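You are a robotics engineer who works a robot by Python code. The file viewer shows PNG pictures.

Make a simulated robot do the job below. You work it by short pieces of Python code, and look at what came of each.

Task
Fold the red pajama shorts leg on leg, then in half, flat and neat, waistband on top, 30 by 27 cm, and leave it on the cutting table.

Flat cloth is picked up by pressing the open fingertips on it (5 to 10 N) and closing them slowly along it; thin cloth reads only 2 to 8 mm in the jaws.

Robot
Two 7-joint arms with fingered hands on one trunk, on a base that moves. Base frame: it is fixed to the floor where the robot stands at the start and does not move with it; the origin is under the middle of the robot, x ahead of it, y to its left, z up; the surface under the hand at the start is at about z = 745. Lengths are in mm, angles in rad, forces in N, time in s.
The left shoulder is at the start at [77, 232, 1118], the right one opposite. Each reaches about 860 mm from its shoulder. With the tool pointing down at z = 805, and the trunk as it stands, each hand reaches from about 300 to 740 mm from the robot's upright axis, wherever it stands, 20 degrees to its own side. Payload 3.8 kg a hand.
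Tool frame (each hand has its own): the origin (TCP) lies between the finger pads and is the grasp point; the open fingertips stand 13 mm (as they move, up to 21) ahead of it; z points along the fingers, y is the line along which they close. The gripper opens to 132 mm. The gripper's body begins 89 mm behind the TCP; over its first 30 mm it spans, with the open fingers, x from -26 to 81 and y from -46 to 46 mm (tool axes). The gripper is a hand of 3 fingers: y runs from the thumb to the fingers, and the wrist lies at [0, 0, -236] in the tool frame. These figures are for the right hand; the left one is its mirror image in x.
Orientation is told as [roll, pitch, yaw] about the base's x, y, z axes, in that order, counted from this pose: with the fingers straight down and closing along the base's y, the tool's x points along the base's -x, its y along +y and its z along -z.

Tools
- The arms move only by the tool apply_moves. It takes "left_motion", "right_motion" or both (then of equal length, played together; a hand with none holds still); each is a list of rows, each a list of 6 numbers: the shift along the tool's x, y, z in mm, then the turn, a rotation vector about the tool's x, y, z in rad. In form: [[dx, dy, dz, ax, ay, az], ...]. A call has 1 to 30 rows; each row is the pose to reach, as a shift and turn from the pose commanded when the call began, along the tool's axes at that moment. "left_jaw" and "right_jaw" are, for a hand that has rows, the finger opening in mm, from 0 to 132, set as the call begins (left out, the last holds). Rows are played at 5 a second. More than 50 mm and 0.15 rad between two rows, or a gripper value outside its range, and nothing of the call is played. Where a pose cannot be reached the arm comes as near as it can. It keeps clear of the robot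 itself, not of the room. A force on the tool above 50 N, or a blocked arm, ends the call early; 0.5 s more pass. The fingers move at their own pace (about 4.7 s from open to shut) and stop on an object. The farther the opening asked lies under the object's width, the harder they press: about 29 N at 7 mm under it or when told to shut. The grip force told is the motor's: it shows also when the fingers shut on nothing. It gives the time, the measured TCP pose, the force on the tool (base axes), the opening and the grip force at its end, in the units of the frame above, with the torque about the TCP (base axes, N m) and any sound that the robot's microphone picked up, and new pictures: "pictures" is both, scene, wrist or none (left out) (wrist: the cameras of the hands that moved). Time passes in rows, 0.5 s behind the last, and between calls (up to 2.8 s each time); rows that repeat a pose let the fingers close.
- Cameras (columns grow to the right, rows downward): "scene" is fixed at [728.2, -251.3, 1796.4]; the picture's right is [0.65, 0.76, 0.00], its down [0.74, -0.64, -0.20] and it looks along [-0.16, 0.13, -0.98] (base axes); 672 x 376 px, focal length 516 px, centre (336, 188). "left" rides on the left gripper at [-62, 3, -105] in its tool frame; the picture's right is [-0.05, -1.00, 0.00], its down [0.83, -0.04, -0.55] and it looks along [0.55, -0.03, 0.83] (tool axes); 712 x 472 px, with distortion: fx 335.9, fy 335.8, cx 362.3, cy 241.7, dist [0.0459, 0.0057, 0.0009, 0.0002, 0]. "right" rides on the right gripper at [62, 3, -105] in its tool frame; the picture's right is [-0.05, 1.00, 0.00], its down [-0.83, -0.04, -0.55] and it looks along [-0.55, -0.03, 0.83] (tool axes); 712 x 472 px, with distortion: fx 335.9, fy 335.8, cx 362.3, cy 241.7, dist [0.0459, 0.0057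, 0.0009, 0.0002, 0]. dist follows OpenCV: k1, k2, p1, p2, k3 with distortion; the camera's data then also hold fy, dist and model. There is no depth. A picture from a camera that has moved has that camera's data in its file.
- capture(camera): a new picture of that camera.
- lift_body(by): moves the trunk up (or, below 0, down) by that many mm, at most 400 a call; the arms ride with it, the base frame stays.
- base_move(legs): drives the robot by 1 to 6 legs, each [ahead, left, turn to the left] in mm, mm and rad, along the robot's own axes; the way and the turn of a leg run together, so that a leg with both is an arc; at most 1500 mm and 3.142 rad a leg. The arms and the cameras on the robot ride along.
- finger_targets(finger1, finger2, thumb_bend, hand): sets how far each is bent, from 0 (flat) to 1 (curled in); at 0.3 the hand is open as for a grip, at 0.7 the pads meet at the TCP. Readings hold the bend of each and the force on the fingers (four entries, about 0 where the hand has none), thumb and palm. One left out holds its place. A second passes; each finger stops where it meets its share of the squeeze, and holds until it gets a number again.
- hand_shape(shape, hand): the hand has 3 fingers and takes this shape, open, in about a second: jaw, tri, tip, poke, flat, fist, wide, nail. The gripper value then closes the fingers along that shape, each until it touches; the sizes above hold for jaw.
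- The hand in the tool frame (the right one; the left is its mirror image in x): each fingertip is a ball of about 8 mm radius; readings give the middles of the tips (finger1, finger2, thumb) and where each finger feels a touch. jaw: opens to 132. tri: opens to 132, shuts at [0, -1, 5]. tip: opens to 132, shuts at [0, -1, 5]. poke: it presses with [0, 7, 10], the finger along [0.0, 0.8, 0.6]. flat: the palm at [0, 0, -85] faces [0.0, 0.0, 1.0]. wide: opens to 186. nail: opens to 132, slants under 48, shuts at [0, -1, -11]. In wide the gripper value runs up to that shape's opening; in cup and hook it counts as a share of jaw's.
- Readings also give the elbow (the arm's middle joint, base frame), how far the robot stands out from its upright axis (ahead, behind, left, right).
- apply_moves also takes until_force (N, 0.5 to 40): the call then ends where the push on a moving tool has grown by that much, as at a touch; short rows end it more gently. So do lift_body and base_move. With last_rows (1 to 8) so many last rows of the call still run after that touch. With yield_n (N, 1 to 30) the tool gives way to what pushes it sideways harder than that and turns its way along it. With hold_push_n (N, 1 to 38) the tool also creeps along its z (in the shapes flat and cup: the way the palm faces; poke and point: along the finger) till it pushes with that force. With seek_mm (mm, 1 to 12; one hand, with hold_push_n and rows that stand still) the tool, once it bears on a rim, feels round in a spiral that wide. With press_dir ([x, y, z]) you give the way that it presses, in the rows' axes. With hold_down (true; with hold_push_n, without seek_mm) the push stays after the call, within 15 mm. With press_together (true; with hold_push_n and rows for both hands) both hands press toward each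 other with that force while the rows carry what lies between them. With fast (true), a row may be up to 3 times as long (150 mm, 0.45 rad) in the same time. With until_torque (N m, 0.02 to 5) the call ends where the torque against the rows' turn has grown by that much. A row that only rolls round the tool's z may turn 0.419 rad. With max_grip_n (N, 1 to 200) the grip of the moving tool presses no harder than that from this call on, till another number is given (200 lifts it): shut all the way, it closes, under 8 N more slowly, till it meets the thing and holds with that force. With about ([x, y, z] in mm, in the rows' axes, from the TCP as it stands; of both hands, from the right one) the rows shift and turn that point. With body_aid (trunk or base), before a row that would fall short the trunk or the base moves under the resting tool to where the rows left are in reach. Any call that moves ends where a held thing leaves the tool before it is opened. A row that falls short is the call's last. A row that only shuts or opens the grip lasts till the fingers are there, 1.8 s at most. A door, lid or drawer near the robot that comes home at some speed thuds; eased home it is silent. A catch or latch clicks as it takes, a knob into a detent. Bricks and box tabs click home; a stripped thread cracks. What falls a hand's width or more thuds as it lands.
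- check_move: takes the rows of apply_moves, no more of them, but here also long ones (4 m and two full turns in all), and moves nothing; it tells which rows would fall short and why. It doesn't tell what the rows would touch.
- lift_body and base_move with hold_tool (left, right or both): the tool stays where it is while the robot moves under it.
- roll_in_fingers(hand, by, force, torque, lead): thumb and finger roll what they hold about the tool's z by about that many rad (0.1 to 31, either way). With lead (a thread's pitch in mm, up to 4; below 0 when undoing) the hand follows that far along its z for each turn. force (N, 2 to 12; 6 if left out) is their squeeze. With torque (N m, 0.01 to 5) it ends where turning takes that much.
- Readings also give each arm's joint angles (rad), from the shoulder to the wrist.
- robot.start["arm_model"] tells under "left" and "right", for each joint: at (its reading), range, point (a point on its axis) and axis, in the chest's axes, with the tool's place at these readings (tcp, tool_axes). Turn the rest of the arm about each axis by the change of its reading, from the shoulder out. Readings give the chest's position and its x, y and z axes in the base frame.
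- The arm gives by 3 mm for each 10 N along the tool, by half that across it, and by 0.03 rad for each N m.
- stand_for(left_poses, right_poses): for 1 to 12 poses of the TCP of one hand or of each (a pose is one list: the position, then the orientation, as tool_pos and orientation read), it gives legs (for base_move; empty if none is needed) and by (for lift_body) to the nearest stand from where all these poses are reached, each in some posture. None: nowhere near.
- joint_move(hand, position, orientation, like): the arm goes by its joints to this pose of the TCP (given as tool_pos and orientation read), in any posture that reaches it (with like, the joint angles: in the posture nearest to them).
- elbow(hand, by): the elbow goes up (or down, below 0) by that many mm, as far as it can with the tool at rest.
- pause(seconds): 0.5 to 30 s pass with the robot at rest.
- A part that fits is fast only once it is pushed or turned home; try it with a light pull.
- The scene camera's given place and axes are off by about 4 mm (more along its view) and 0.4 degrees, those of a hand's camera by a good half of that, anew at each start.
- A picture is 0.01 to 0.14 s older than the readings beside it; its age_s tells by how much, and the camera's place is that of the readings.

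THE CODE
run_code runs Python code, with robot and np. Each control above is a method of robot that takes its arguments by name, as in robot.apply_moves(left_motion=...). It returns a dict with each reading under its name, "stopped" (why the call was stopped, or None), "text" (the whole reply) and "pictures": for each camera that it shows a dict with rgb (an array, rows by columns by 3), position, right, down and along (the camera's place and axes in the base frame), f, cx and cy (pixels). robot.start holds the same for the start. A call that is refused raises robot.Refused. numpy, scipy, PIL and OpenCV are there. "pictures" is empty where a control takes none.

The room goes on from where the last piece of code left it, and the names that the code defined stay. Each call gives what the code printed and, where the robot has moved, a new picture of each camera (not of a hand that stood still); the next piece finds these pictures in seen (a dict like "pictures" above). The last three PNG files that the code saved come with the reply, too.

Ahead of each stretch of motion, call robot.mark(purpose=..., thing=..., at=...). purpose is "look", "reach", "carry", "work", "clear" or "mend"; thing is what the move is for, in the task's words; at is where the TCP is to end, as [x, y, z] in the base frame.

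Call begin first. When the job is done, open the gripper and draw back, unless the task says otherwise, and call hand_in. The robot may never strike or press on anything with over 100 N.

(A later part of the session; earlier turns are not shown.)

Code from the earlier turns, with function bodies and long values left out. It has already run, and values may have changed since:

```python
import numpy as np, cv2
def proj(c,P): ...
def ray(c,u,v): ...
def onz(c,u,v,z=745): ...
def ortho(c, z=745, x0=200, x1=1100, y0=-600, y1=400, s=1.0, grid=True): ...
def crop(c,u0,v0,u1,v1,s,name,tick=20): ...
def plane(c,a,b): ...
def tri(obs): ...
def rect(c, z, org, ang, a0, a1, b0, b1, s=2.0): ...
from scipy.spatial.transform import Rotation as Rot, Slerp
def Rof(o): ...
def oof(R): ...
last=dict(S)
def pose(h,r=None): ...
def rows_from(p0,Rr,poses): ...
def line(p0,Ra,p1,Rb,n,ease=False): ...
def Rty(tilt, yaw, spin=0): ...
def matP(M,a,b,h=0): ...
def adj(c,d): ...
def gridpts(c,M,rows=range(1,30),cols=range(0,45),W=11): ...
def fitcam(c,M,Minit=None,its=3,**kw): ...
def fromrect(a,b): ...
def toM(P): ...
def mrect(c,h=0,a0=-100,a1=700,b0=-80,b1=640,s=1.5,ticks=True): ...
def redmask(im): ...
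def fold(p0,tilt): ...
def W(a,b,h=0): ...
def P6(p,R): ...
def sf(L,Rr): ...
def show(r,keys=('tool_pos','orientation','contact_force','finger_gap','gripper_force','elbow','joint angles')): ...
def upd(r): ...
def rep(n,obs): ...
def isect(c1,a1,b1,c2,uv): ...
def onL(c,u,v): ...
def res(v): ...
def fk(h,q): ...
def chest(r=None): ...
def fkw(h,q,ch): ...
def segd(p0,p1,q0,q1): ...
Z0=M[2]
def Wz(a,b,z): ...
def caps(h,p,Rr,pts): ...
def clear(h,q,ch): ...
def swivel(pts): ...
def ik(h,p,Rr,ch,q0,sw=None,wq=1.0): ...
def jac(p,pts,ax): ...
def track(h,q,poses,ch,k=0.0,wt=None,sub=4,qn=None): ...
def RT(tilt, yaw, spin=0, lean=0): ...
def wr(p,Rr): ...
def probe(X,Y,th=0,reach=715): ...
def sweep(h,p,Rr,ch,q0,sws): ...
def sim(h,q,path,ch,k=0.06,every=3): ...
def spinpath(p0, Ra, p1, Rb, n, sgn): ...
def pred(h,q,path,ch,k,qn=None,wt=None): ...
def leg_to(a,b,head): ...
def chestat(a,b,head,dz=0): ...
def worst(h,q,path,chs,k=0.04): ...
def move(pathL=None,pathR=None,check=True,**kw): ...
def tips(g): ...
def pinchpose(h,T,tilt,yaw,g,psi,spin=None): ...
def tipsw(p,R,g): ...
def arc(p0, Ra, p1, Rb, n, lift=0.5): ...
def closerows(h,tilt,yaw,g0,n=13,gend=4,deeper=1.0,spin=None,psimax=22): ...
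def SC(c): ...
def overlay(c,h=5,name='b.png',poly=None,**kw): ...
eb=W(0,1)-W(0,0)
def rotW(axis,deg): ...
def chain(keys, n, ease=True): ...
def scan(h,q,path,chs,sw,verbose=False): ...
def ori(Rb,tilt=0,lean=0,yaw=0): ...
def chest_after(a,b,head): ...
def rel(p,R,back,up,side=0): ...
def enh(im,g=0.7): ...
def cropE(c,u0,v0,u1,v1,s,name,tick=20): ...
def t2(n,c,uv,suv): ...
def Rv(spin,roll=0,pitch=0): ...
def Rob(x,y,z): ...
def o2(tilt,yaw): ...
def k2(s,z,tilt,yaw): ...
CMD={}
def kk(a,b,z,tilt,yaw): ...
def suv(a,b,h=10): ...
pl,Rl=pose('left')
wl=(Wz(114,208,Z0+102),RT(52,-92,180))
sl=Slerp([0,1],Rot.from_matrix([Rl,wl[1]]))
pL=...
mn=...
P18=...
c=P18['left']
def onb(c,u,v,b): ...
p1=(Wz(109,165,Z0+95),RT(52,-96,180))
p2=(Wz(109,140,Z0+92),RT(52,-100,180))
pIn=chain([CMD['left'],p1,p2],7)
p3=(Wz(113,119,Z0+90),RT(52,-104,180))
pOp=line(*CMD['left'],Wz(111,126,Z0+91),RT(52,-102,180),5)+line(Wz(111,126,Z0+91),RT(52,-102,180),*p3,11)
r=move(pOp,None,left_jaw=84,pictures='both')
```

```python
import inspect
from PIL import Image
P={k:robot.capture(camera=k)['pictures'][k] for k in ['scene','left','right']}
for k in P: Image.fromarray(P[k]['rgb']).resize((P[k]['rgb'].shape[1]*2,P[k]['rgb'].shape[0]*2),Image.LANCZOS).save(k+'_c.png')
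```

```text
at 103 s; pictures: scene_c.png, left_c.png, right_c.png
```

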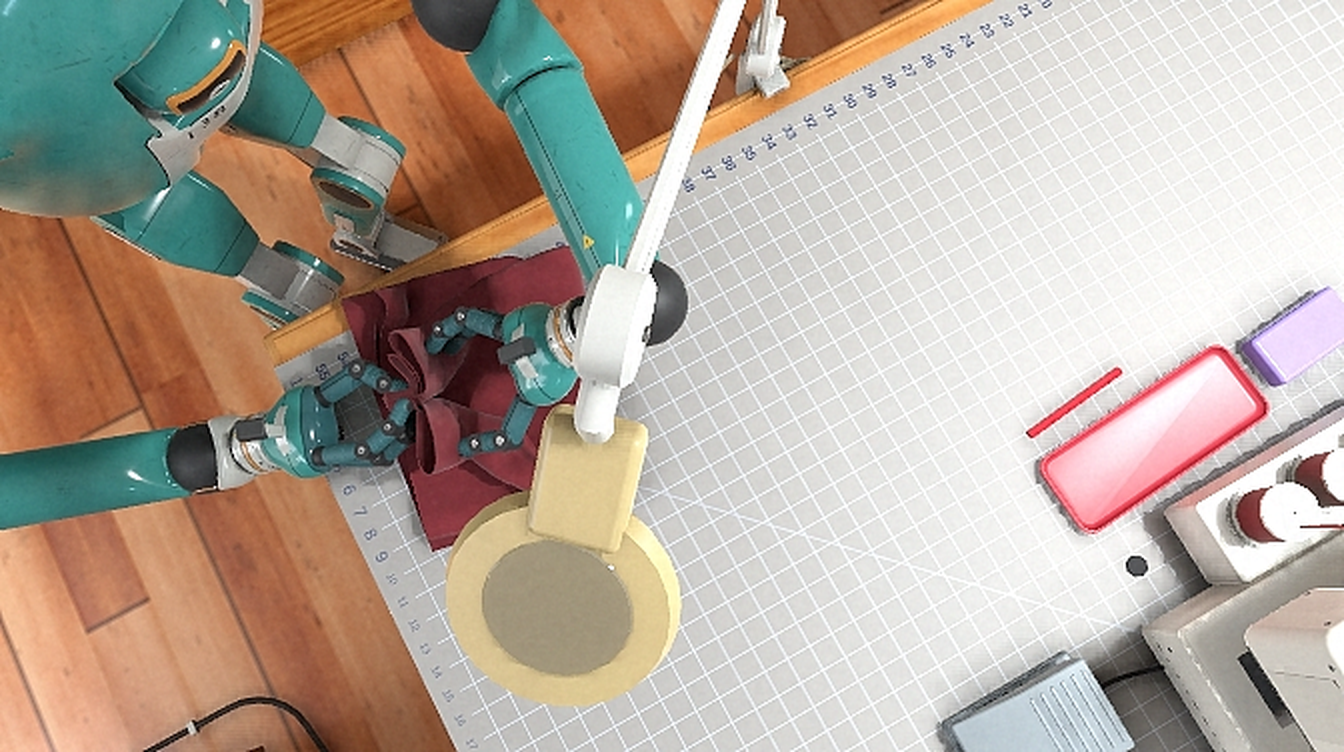

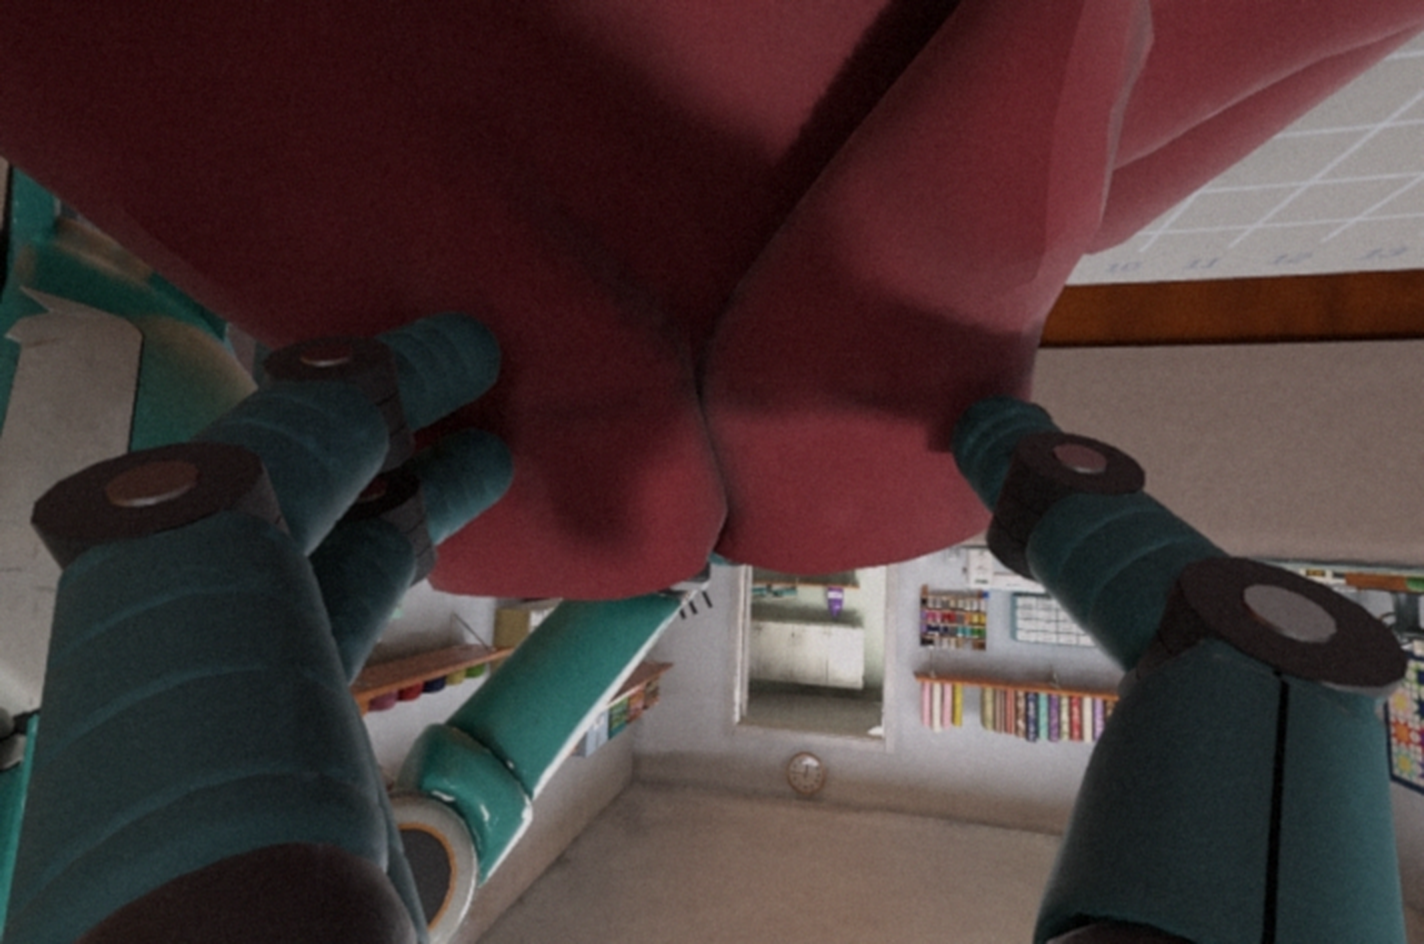

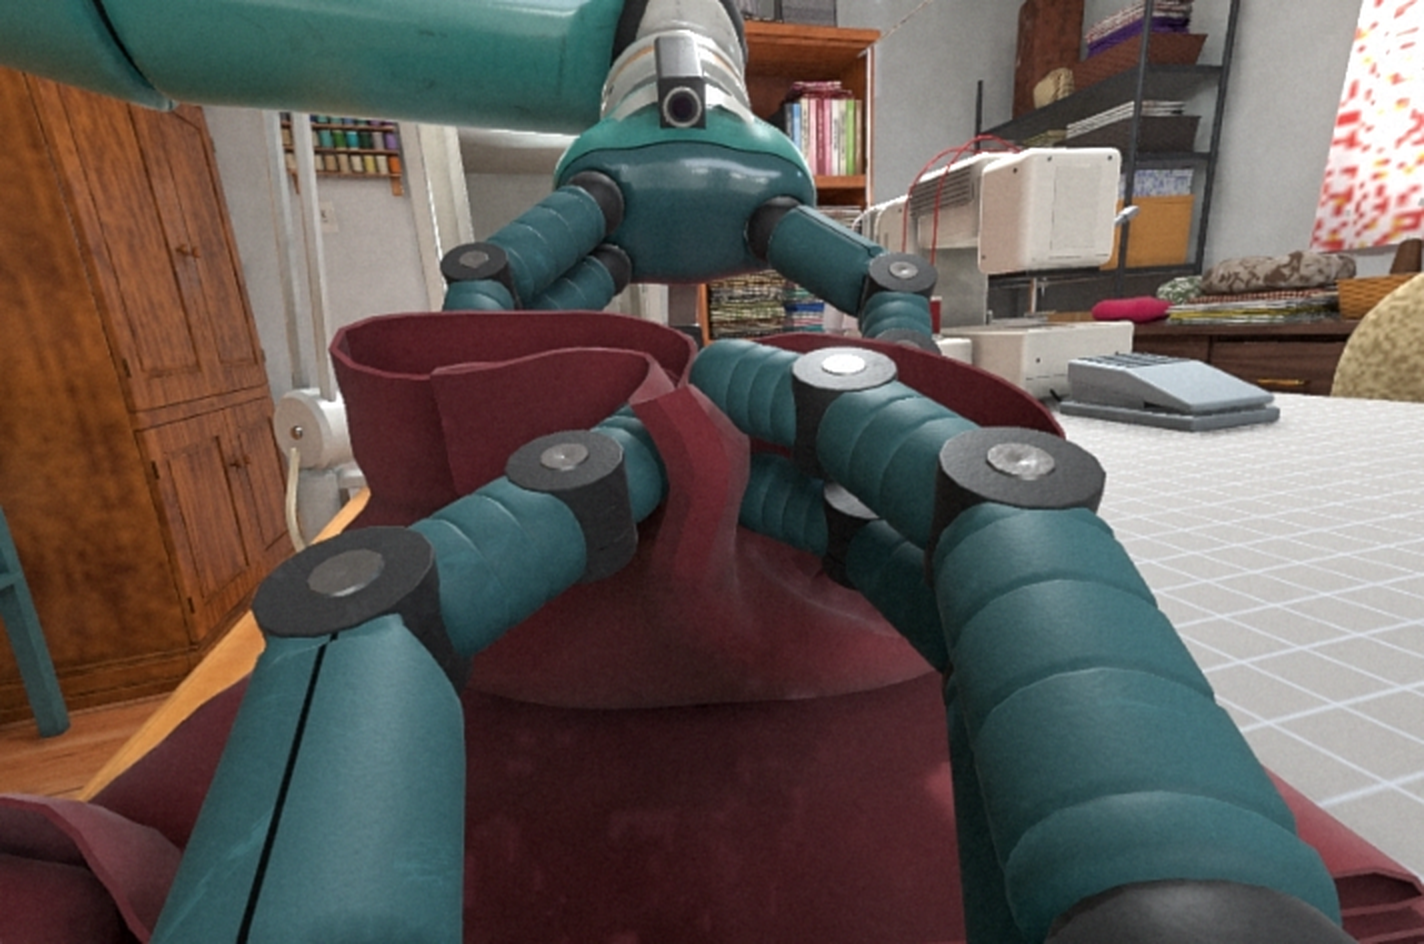

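```python
c=SC(P['scene'])
overlay(c,h=10,a1=360,b1=400,a0=-120,b0=-100,s=2.4) if 'a0' in inspect.signature(mrect).parameters else overlay(c,h=10,a1=360,b1=400,s=2.4)
cropE(P['scene'],150,100,330,300,5,'crop.png')
show(last|{'stopped':None}); print(CMD)
```

```text
t 103.3 stopped None
left {'tool_pos': [460.0, -284.1, 837.7], 'orientation': [0.004, 0.906, 1.122], 'contact_force': [-0.8, 0.4, 0.3], 'finger_gap': 82.9, 'gripper_force': 0.1, 'elbow': [250.1, -59.0, 1015.1], 'joint angles': [1.761, 0.024, -0.819, 0.471, -1.299, 1.681, -0.145]} M [113.3 119.6]
right {'tool_pos': [438.8, -323.4, 839.3], 'orientation': [-3.138, 1.224, 1.038], 'contact_force': [-1.2, -1.6, -0.4], 'finger_gap': 7.0, 'gripper_force': 28.3, 'elbow': [187.0, -751.9, 876.0], 'joint angles': [0.054, 0.883, -0.41, 2.005, -2.48, -0.67, -1.667]} M [100.9  76.7]
[-36.4, -321.2, 0.458] [0.4, -304.2, 1095.0] [[0.8161, 0.4021, -0.4152], [-0.442, 0.897, 0.0], [0.3724, 0.1835, 0.9097]] [-396.0, 86.0]
{'right': (array([ 438.97779925, -323.15230375,  839.38138981]), array([[-1.73773267e-01,  8.61310448e-01,  4.77438126e-01],
       [-2.94585523e-01, -5.08079042e-01,  8.09367072e-01],
       [ 9.39692621e-01,  5.55111512e-17,  3.42020143e-01]])), 'left': (array([ 459.60660066, -284.64967328,  836.38138981]), array([[-2.72164795e-01, -8.96981093e-01, -3.48355052e-01],
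       [-5.52236703e-01,  4.42068906e-01, -7.06830747e-01],
       [ 7.88010754e-01, -5.55111512e-17, -6.15661475e-01]]))}
at 103 s; pictures: b.png, crop.png
```

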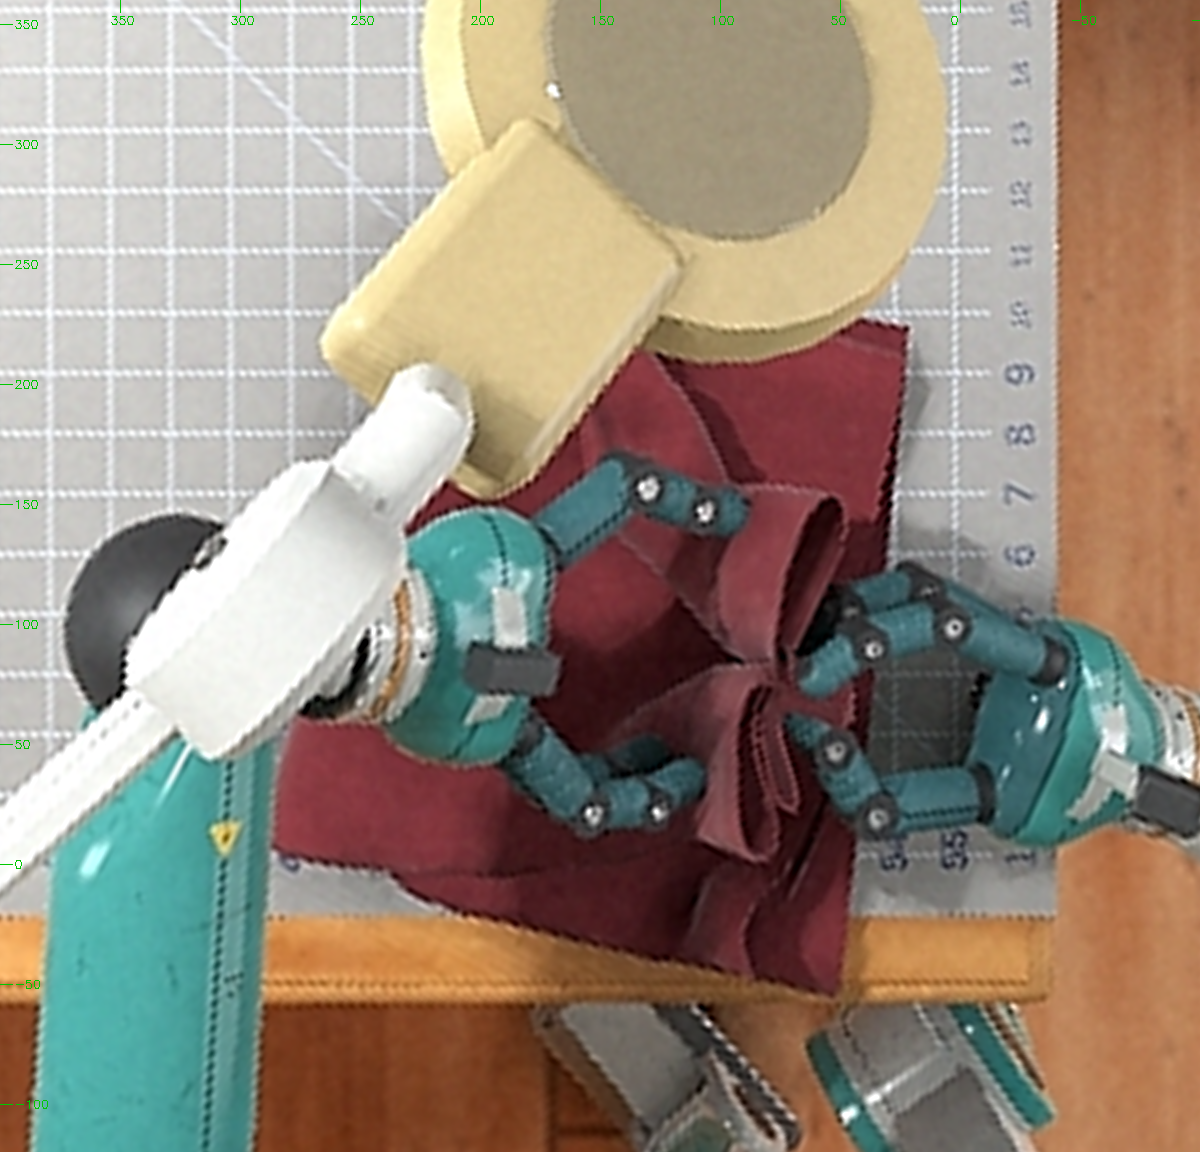

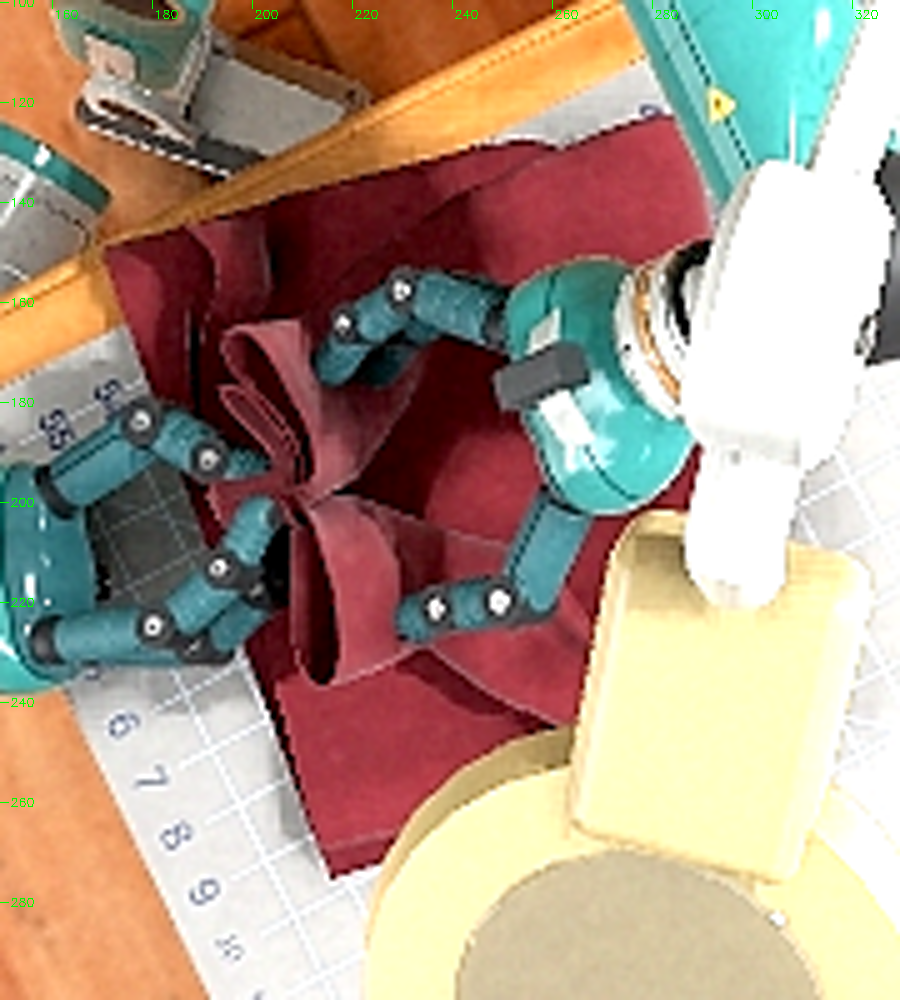

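```python
pR=chain([CMD['right'],kk(98,67,Z0+77,105,-12),kk(96,59,Z0+58,99,-12)],7)
pL=chain([CMD['left'],(W(109,108,79),RT(49,-104,180)),(W(106,98,64),RT(46,-104,180))],7)
for h,pt in(('left',pL),('right',pR)):
    q=last[h+'_joint angles']; sw=swivel(fkw(h,q,chest())[2])
    print(h,sw,scan(h,q,pt,[chest()]*len(pt),sw))
print(robot.check_move(left_motion=rows_from(*CMD['left'],pL),right_motion=rows_from(*CMD['right'],pR))['text'])
print(tipsw(*pL[-1],96)); print(tipsw(*pR[-1],7))
p,R=pR[-1]
for v in ([-26,0,-89],[-26,0,-119],[-46,0,-150],[-48,0,-236]):
    x=p+R@np.array(v); print(v,toM(x).round(),round(x[2]-Z0))
```

```text
left 55.83076847050633 (array([ 1.68772935,  0.04130103, -0.86246289,  0.67758391, -1.39553519,
        1.59433626, -0.0251542 ]), (166, 'fore', 'post'), np.float64(0.0), 178)
right -76.64604899997481 (array([-0.08267274,  0.82680601, -0.2696294 ,  2.05132592, -2.71312073,
       -0.46350998, -1.45472926]), (313, 'fingers', 'head'), np.float64(0.0), 1000000000)
every row is in reach
left fingertips at the last pose, as now bent (base frame): [[406.0, -279.0, 798.0], [398.0, -292.0, 816.0], [493.0, -329.0, 808.0]]
right fingertips at the last pose, as now bent (base frame): [[434.0, -339.0, 817.0], [439.0, -340.0, 793.0], [420.0, -330.0, 805.0]]
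[([160.1, 81.3], np.float64(807.4)), ([48.8, 100.0], np.float64(815.5)), ([52.8, 116.1], np.float64(798.3))]
[([85.9, 66.8], np.float64(805.1)), ([107.9, 58.3], np.float64(817.0)), ([109.1, 61.9], np.float64(793.3))]
[-26, 0, -89] [ 70. -21.] 18
[-26, 0, -119] [ 60. -49.] 14
[-46, 0, -150] [ 52. -75.] -11
[-48, 0, -236] [  25. -155.] -26
at 103 s; pictures: scene
```

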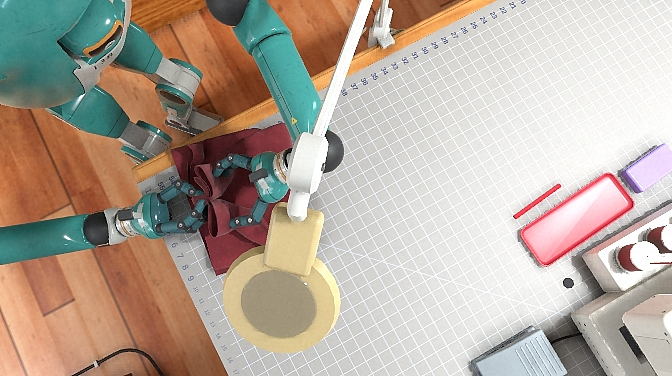

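```python
pR=chain([CMD['right'],kk(98,67,Z0+77,104,-12),kk(96,59,Z0+59,98,-12)],7)
robot.mark(purpose='work',thing='red pajama shorts',at=pR[-1][0].round().tolist())
r=move(pL,pR,left_jaw=98,pictures='both')
c=SC(r['pictures']['scene']); overlay(c,h=10,a1=360,b1=400,s=2.4)
```

```text
t 105.0 stopped None
left {'tool_pos': [448.8, -303.0, 811.2], 'orientation': [0.002, 0.806, 1.112], 'contact_force': [-0.6, 0.2, 0.5], 'finger_gap': 96.6, 'gripper_force': 0.0, 'elbow': [242.8, -51.0, 995.0], 'joint angles': [1.698, 0.044, -0.885, 0.665, -1.368, 1.592, -0.035]} M [106.3  98.8]
right {'tool_pos': [430.1, -339.6, 805.7], 'orientation': [-3.128, 1.433, 1.049], 'contact_force': [-0.7, -1.1, -0.1], 'finger_gap': 7.0, 'gripper_force': 29.1, 'elbow': [173.9, -774.1, 901.0], 'joint angles': [-0.051, 0.946, -0.365, 2.075, -2.423, -0.503, -1.7]} M [95.8 59. ]
[-36.4, -321.2, 0.458] [0.4, -304.2, 1095.1] [[0.8161, 0.4021, -0.4151], [-0.442, 0.897, 0.0], [0.3723, 0.1835, 0.9098]] [-396.0, 86.0]
left swivel 57 elbowM [-148.  301.] (174, 'fore', 'post')
right swivel -85 elbowM [ -62. -420.] (340, 'fingers', 'head')
at 105 s; pictures: scene, right, left, b.png
```

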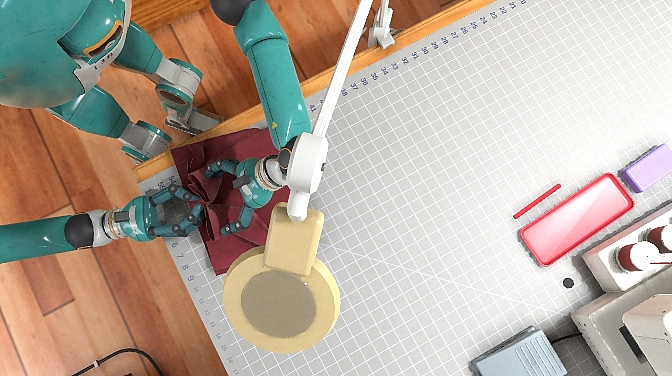

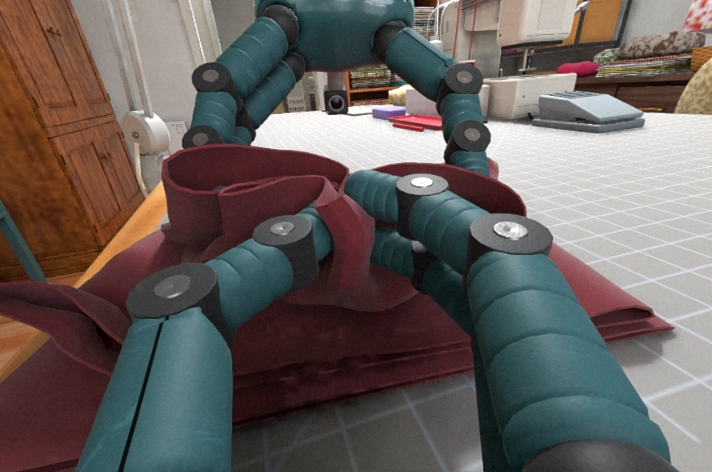

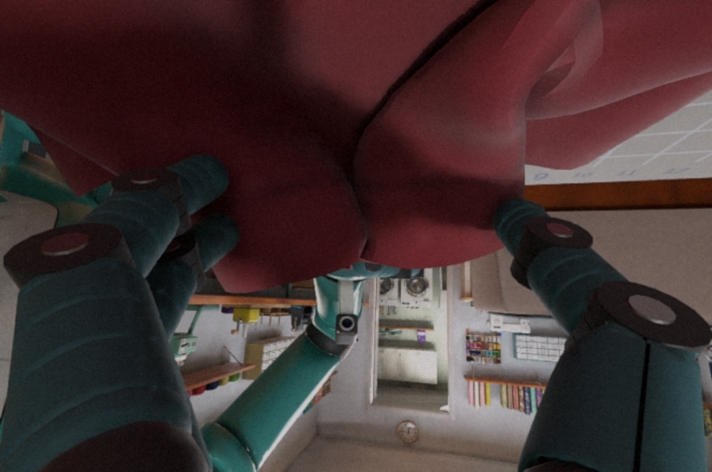

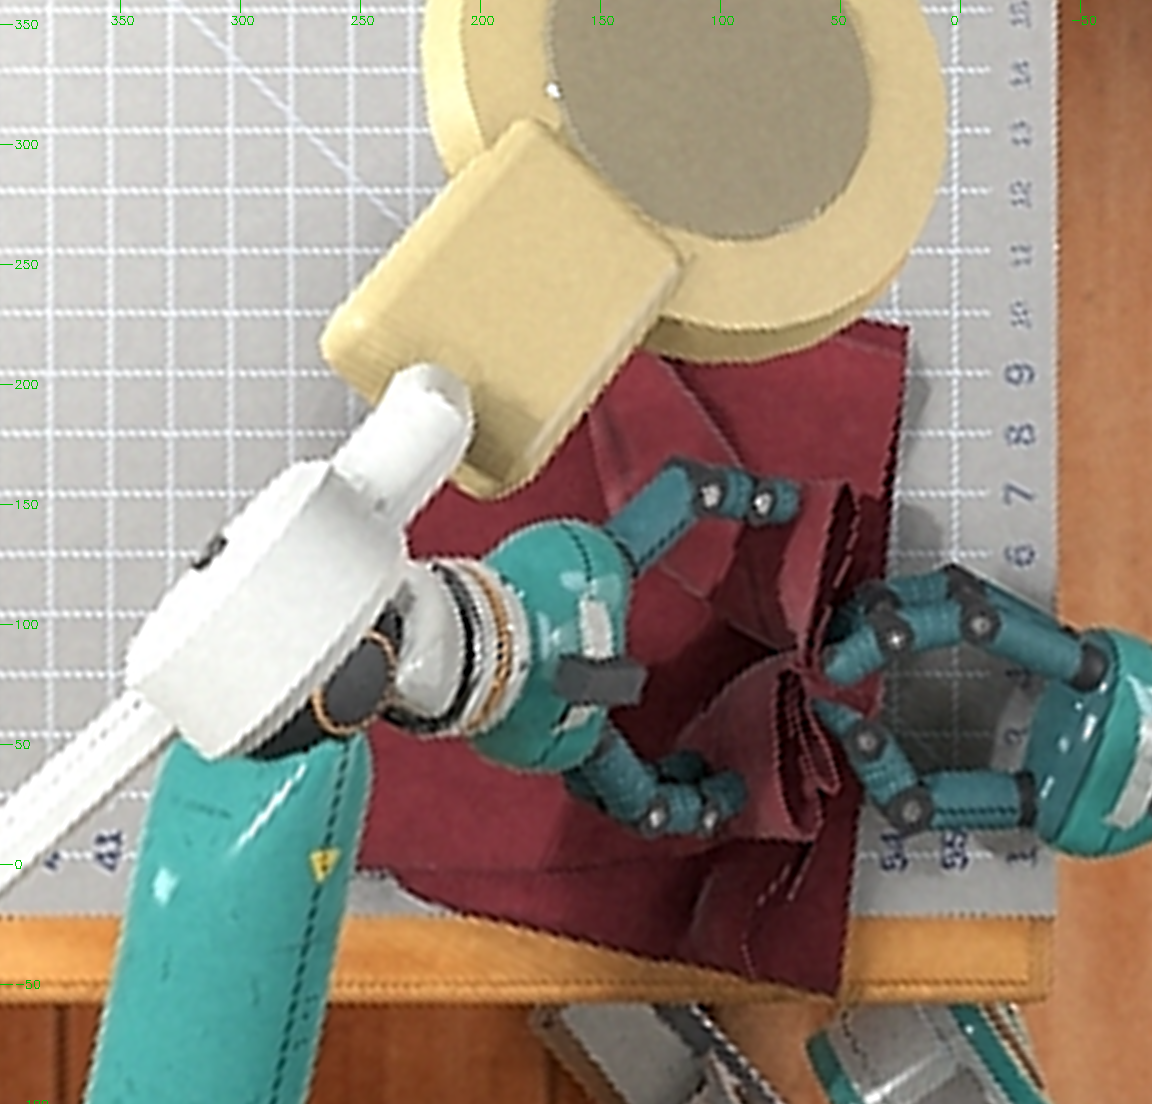

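```python
p0,Ra=CMD['right']
pR=[(p0,Ra)]*4+chain([CMD['right'],kk(84,15,Z0+62,96,-12),kk(70,-40,Z0+85,88,-12)],8)
robot.mark(purpose='clear',thing='red pajama shorts',at=pR[-1][0].round().tolist())
r=move(None,pR,right_jaw=48,pictures='both')
P={k:robot.capture(camera=k)['pictures'][k] for k in ['scene','left','right']}
c=SC(P['scene']); overlay(c,h=10,a1=360,b1=400,s=2.4)
for k in ['left','right']: Image.fromarray(enh(P[k]['rgb'],0.9)).resize((1424,944),Image.LANCZOS).save(k+'_c.png')
```

```text
t 108.5 stopped None
left {'tool_pos': [448.8, -302.9, 811.2], 'orientation': [0.002, 0.806, 1.112], 'contact_force': [-0.7, 0.0, 0.4], 'finger_gap': 96.6, 'gripper_force': 0.1, 'elbow': [242.8, -51.0, 995.0], 'joint angles': [1.698, 0.044, -0.883, 0.665, -1.368, 1.592, -0.035]} M [106.3  98.9]
right {'tool_pos': [383.4, -431.3, 831.5], 'orientation': [-0.075, 1.532, -2.18], 'contact_force': [-0.9, -1.7, -0.2], 'finger_gap': 46.7, 'gripper_force': 0.0, 'elbow': [143.1, -832.9, 1028.9], 'joint angles': [-0.538, 1.199, -0.087, 2.272, -2.34, -0.572, -1.672]} M [ 69.6 -40.5]
[-36.4, -321.2, 0.458] [0.4, -304.2, 1095.0] [[0.816, 0.4021, -0.4152], [-0.442, 0.897, 0.0], [0.3724, 0.1835, 0.9097]] [-396.0, 86.0]
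right swivel -121 elbowM [ -80. -484.] (356, 'fingers', 'head')
at 109 s; pictures: scene, right, b.png, left_c.png, right_c.png
```

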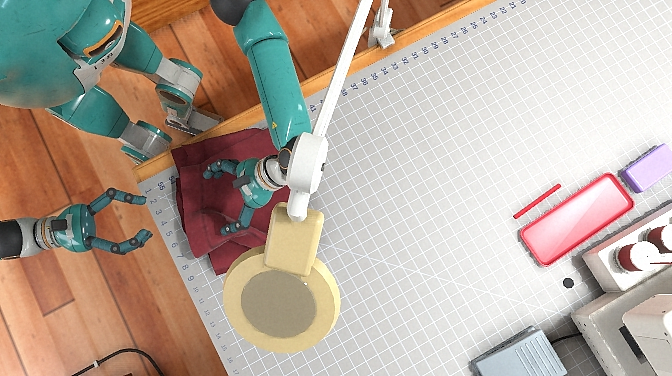

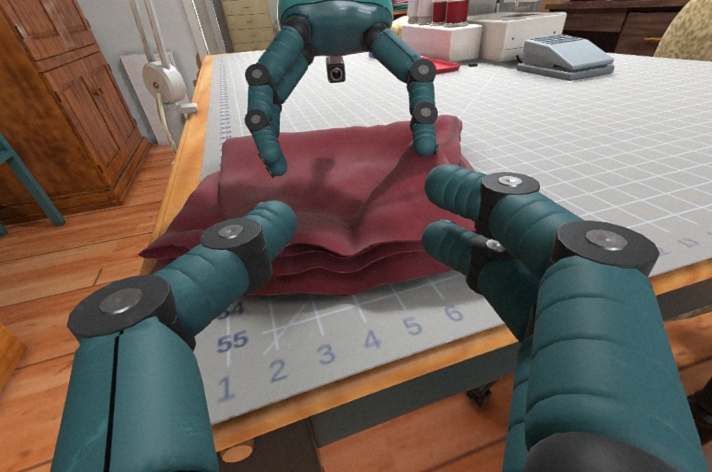

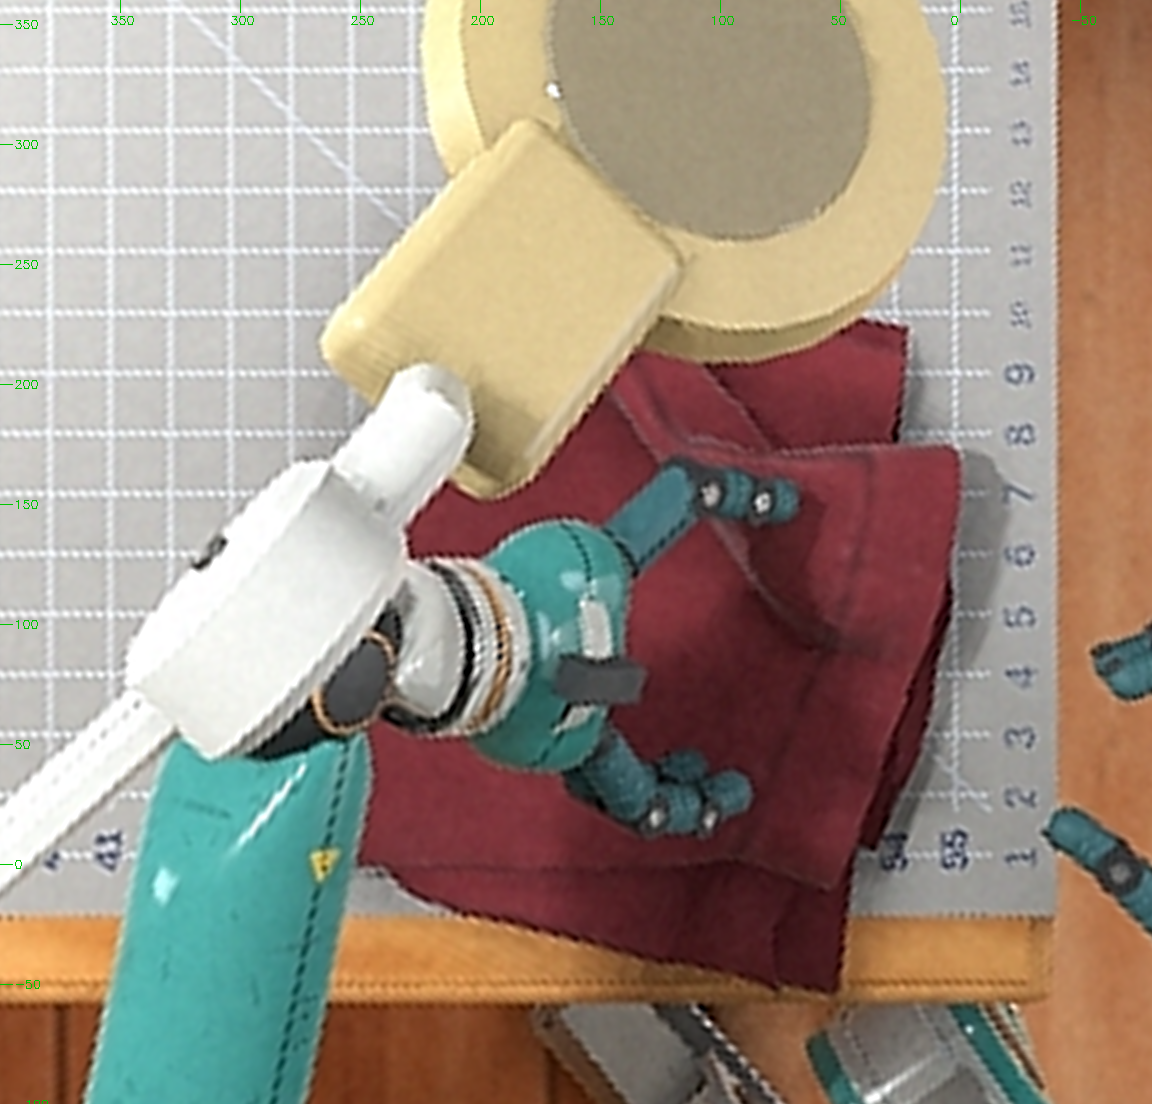

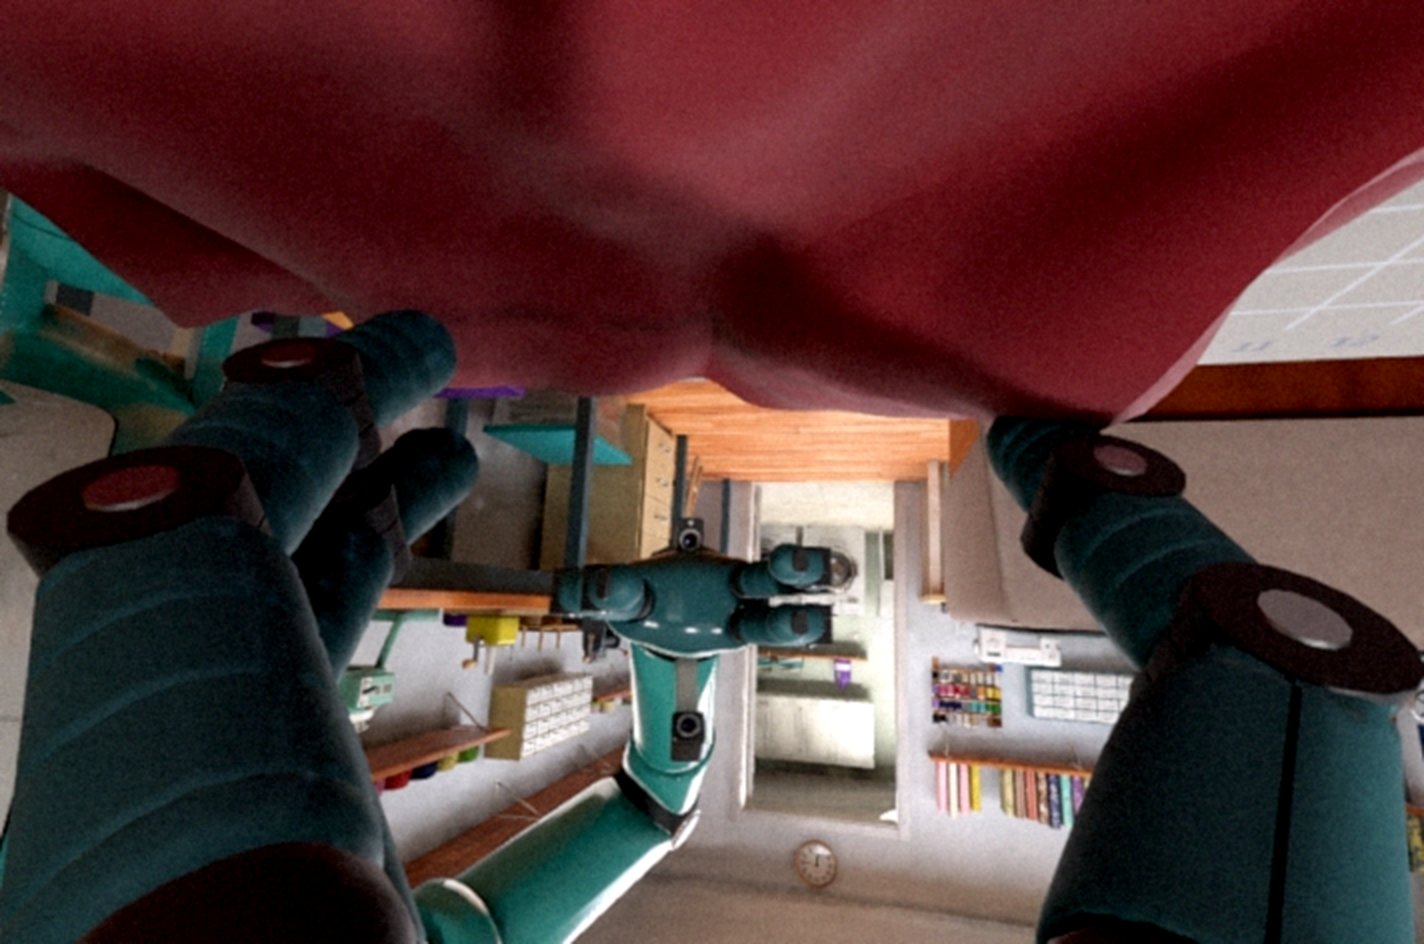

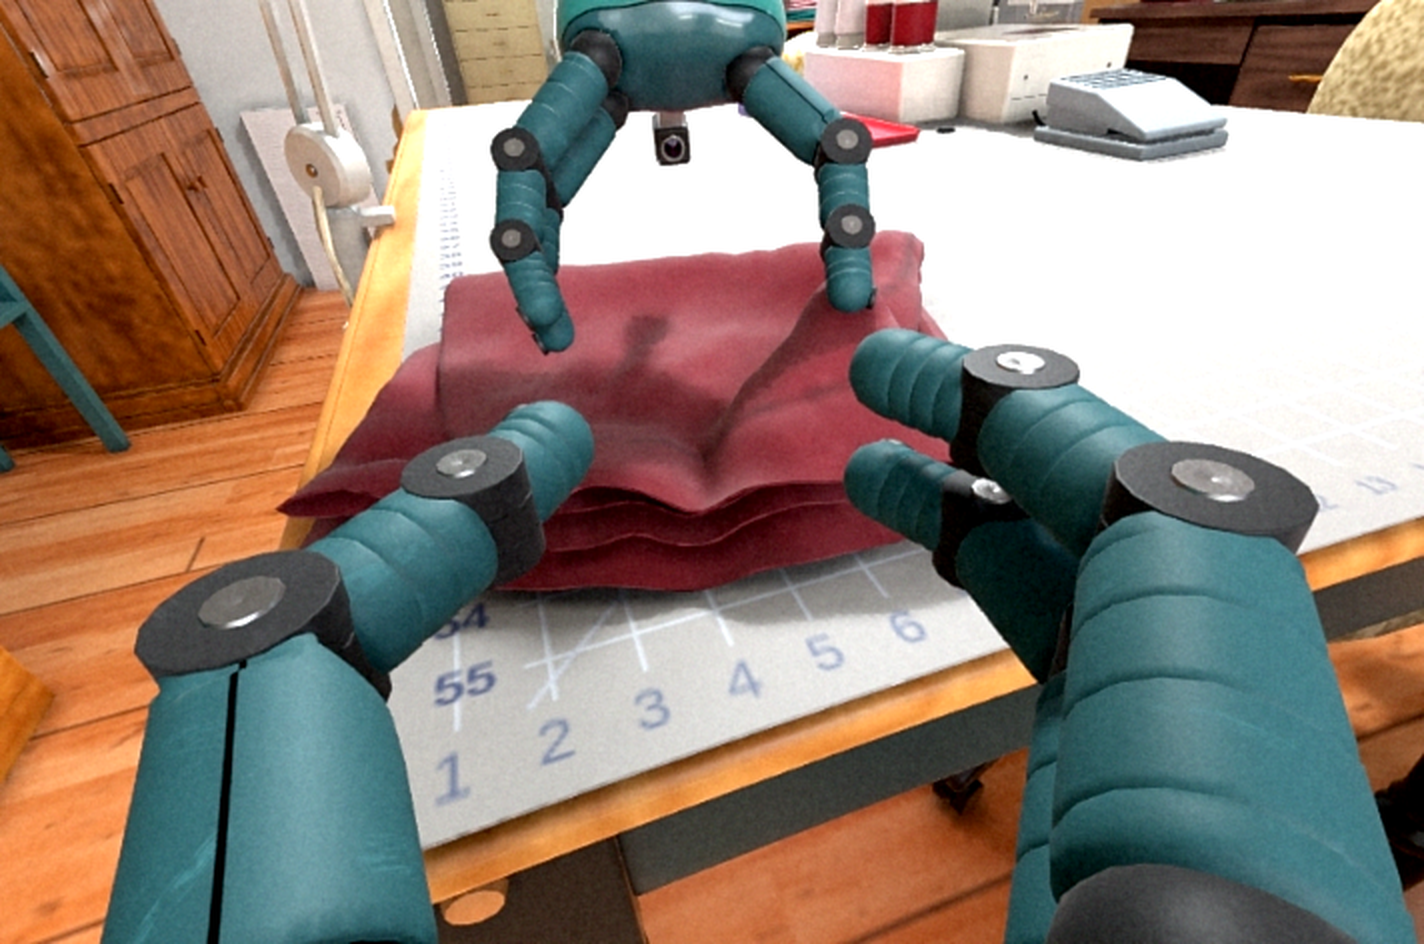

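```python
ch=chest()
for h in('left','right'):
    pts=fkw(h,last[h+'_joint angles'],ch)[2]; print(h,[ (toM(x).round().tolist(),round(x[2])) for x in (pts[1],pts[3],pts[5])])
pL=chain([CMD['left'],(W(100,118,105),RT(36,-102,180)),(W(70,185,165),RT(8,-95,180))],9)
q=last['left_joint angles']
for sw in(40,57,70): print(sw,scan('left',q,pL,[ch]*len(pL),sw))
print(robot.check_move(left_motion=rows_from(*CMD['left'],pL))['text'])
print(robot.start['arm_model']['left'])
```

```text
left [([-443.0, 216.0], 1098), ([-148.0, 302.0], 995), ([148.0, 264.0], 975)]
right [([-173.0, -181.0], 1094), ([-80.0, -484.0], 1029), ([-5.0, -265.0], 840)]
40 (array([ 1.72695295,  0.2141473 , -0.71985601,  1.37283966, -1.90365871,
        1.97713   ,  0.5960502 ]), (87, 'fore', 'lamparm'), np.float64(0.4), 184)
57 (array([ 1.75719407,  0.24758433, -0.77755605,  1.37389247, -1.8419279 ,
        1.93102468,  0.61230697]), (87, 'fore', 'lamparm'), np.float64(0.0), 195)
70 (array([ 1.85828875,  0.33883882, -0.95860713,  1.37851868, -1.66459938,
        1.78209156,  0.64131374]), (87, 'fore', 'lamparm'), np.float64(0.0), 195)
every row is in reach
left fingertips at the last pose, as now bent (base frame): [[380.0, -184.0, 904.0], [374.0, -207.0, 909.0], [487.0, -229.0, 908.0]]
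{'at': [2.59688, 0.68452, -1.81514, 1.68669, -0.93689, 1.25821, -0.25237], 'range': [[-1.15192, 2.96706], [-0.40143, 2.56563], [-2.56563, 2.56563], [0.03491, 2.51327], [-2.86234, 2.86234], [-2.00713, 2.00713], [-3.00197, 3.00197]], 'point': [[20.0, 173.9, 0.0], [30.6, 231.7, 36.2], [77.0, 243.7, 120.1], [197.1, 244.7, 313.5], [244.7, 157.3, 320.8], [313.0, -29.3, 282.7], [335.5, -29.2, 232.6]], 'axis': [[0.0, -0.9553, -0.2955], [-0.8553, -0.1531, 0.495], [-0.4803, -0.124, -0.8683], [0.7829, 0.3858, -0.4881], [-0.3373, 0.9224, 0.188], [0.8849, 0.2426, 0.3975], [-0.4093, -0.0022, 0.9124]], 'slides': [False, False, False, False, False, False, False], 'tcp': [409.7, -28.8, 67.1], 'tool_axes': [[-0.9124, 0.0073, -0.4092], [0.0058, 1.0, 0.005], [0.4093, 0.0022, -0.9124]]}
at 109 s; pictures: scene
```

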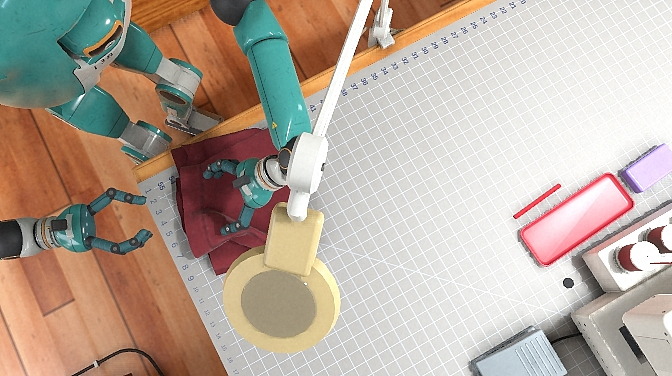

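```python
for (a,b,h,t,y,ln) in [(70,185,165,8,-95,0),(70,180,150,10,-95,12),(70,180,150,10,-95,-12),(60,175,140,12,-85,0),(65,175,145,10,-80,15)]:
    R=RT(t,y,180,ln); p=W(a,b,h)
    pL=chain([CMD['left'],(W(100,118,102),RT(36,-100,180,ln*0.3)),(p,R)],9)
    res=scan('left',q,pL,[ch]*len(pL),57)
    cp=p+R@np.array([-62,3,-105]); al=R@np.array([0.55,-0.03,0.83]); hit=cp+al*((Z0+20-cp[2])/al[2])
    print((a,b,h,t,y,ln),res[0].round(2),res[1:],'wrist',toM(p-236*R[:,2]).round(),'cam',toM(cp).round(),round(cp[2]-Z0),'looks at',toM(hit).round())
```

```text
(70, 185, 165, 8, -95, 0) [ 1.76  0.25 -0.78  1.37 -1.84  1.93  0.61] ((88, 'fore', 'lamparm'), np.float64(0.0), 195) wrist [ 73. 218.] cam [ 74. 261.] 260 looks at [65. 48.]
(70, 180, 150, 10, -95, 12) [ 1.64  0.34 -0.79  1.63 -1.92  1.76  0.66] ((110, 'fore', 'lamparm'), np.float64(0.0), 194) wrist [ 25. 225.] cam [ 55. 261.] 240 looks at [92. 41.]
(70, 180, 150, 10, -95, -12) [ 1.84  0.16 -0.85  1.07 -1.73  1.98  0.52] ((80, 'fore', 'lamparm'), np.float64(0.1), 194) wrist [122. 217.] cam [ 93. 258.] 241 looks at [37. 49.]
(60, 175, 140, 12, -85, 0) [ 1.68  0.29 -0.8   1.47 -1.82  1.84  0.82] ((105, 'fore', 'lamparm'), np.float64(0.0), 194) wrist [ 56. 224.] cam [ 50. 257.] 230 looks at [77. 45.]
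(65, 175, 145, 10, -80, 15) [ 1.6   0.35 -0.81  1.75 -2.05  1.76  0.98] ((122, 'fore', 'lamparm'), np.float64(0.0), 194) wrist [ -1. 205.] cam [ 25. 248.] 234 looks at [128.  51.]
at 109 s; pictures: none, as the robot has not moved
```

```python
R=RT(10,-92,180,12); p=W(70,180,150)
pL=chain([CMD['left'],(W(100,118,102),RT(36,-100,180,4)),(p,R)],8)
robot.mark(purpose='clear',thing='red pajama shorts',at=p.round().tolist())
r=move(pL,None,pictures='both')
P={k:robot.capture(camera=k)['pictures'][k] for k in ['scene','left','right']}
c=SC(P['scene']); overlay(c,h=18,a1=360,b1=400,s=2.4)
for k in ['left','right']: Image.fromarray(enh(P[k]['rgb'],0.9)).resize((1424,944),Image.LANCZOS).save(k+'_c.png')
```

```text
t 110.7 stopped None
left {'tool_pos': [431.1, -215.6, 897.1], 'orientation': [-0.218, 0.173, 1.286], 'contact_force': [0.0, 0.0, -0.2], 'finger_gap': 96.6, 'gripper_force': 0.1, 'elbow': [223.0, 71.0, 1049.9], 'joint angles': [1.772, 0.461, -0.995, 1.646, -1.768, 1.567, 0.773]} M [ 70.5 180.4]
right {'tool_pos': [383.4, -431.3, 831.4], 'orientation': [-0.065, 1.534, -2.169], 'contact_force': [-0.9, -1.7, 0.1], 'finger_gap': 46.7, 'gripper_force': 0.0, 'elbow': [143.1, -832.9, 1028.9], 'joint angles': [-0.532, 1.197, -0.096, 2.267, -2.344, -0.574, -1.672]} M [ 69.6 -40.5]
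[-36.4, -321.2, 0.458] [0.1, -304.3, 1096.4] [[0.8172, 0.4027, -0.4123], [-0.442, 0.897, 0.0001], [0.3699, 0.1822, 0.9111]] [-396.0, 86.0]
left swivel 72 elbowM [-194.  416.] (113, 'upper', 'post')
at 111 s; pictures: scene, left, b.png, left_c.png, right_c.png
```

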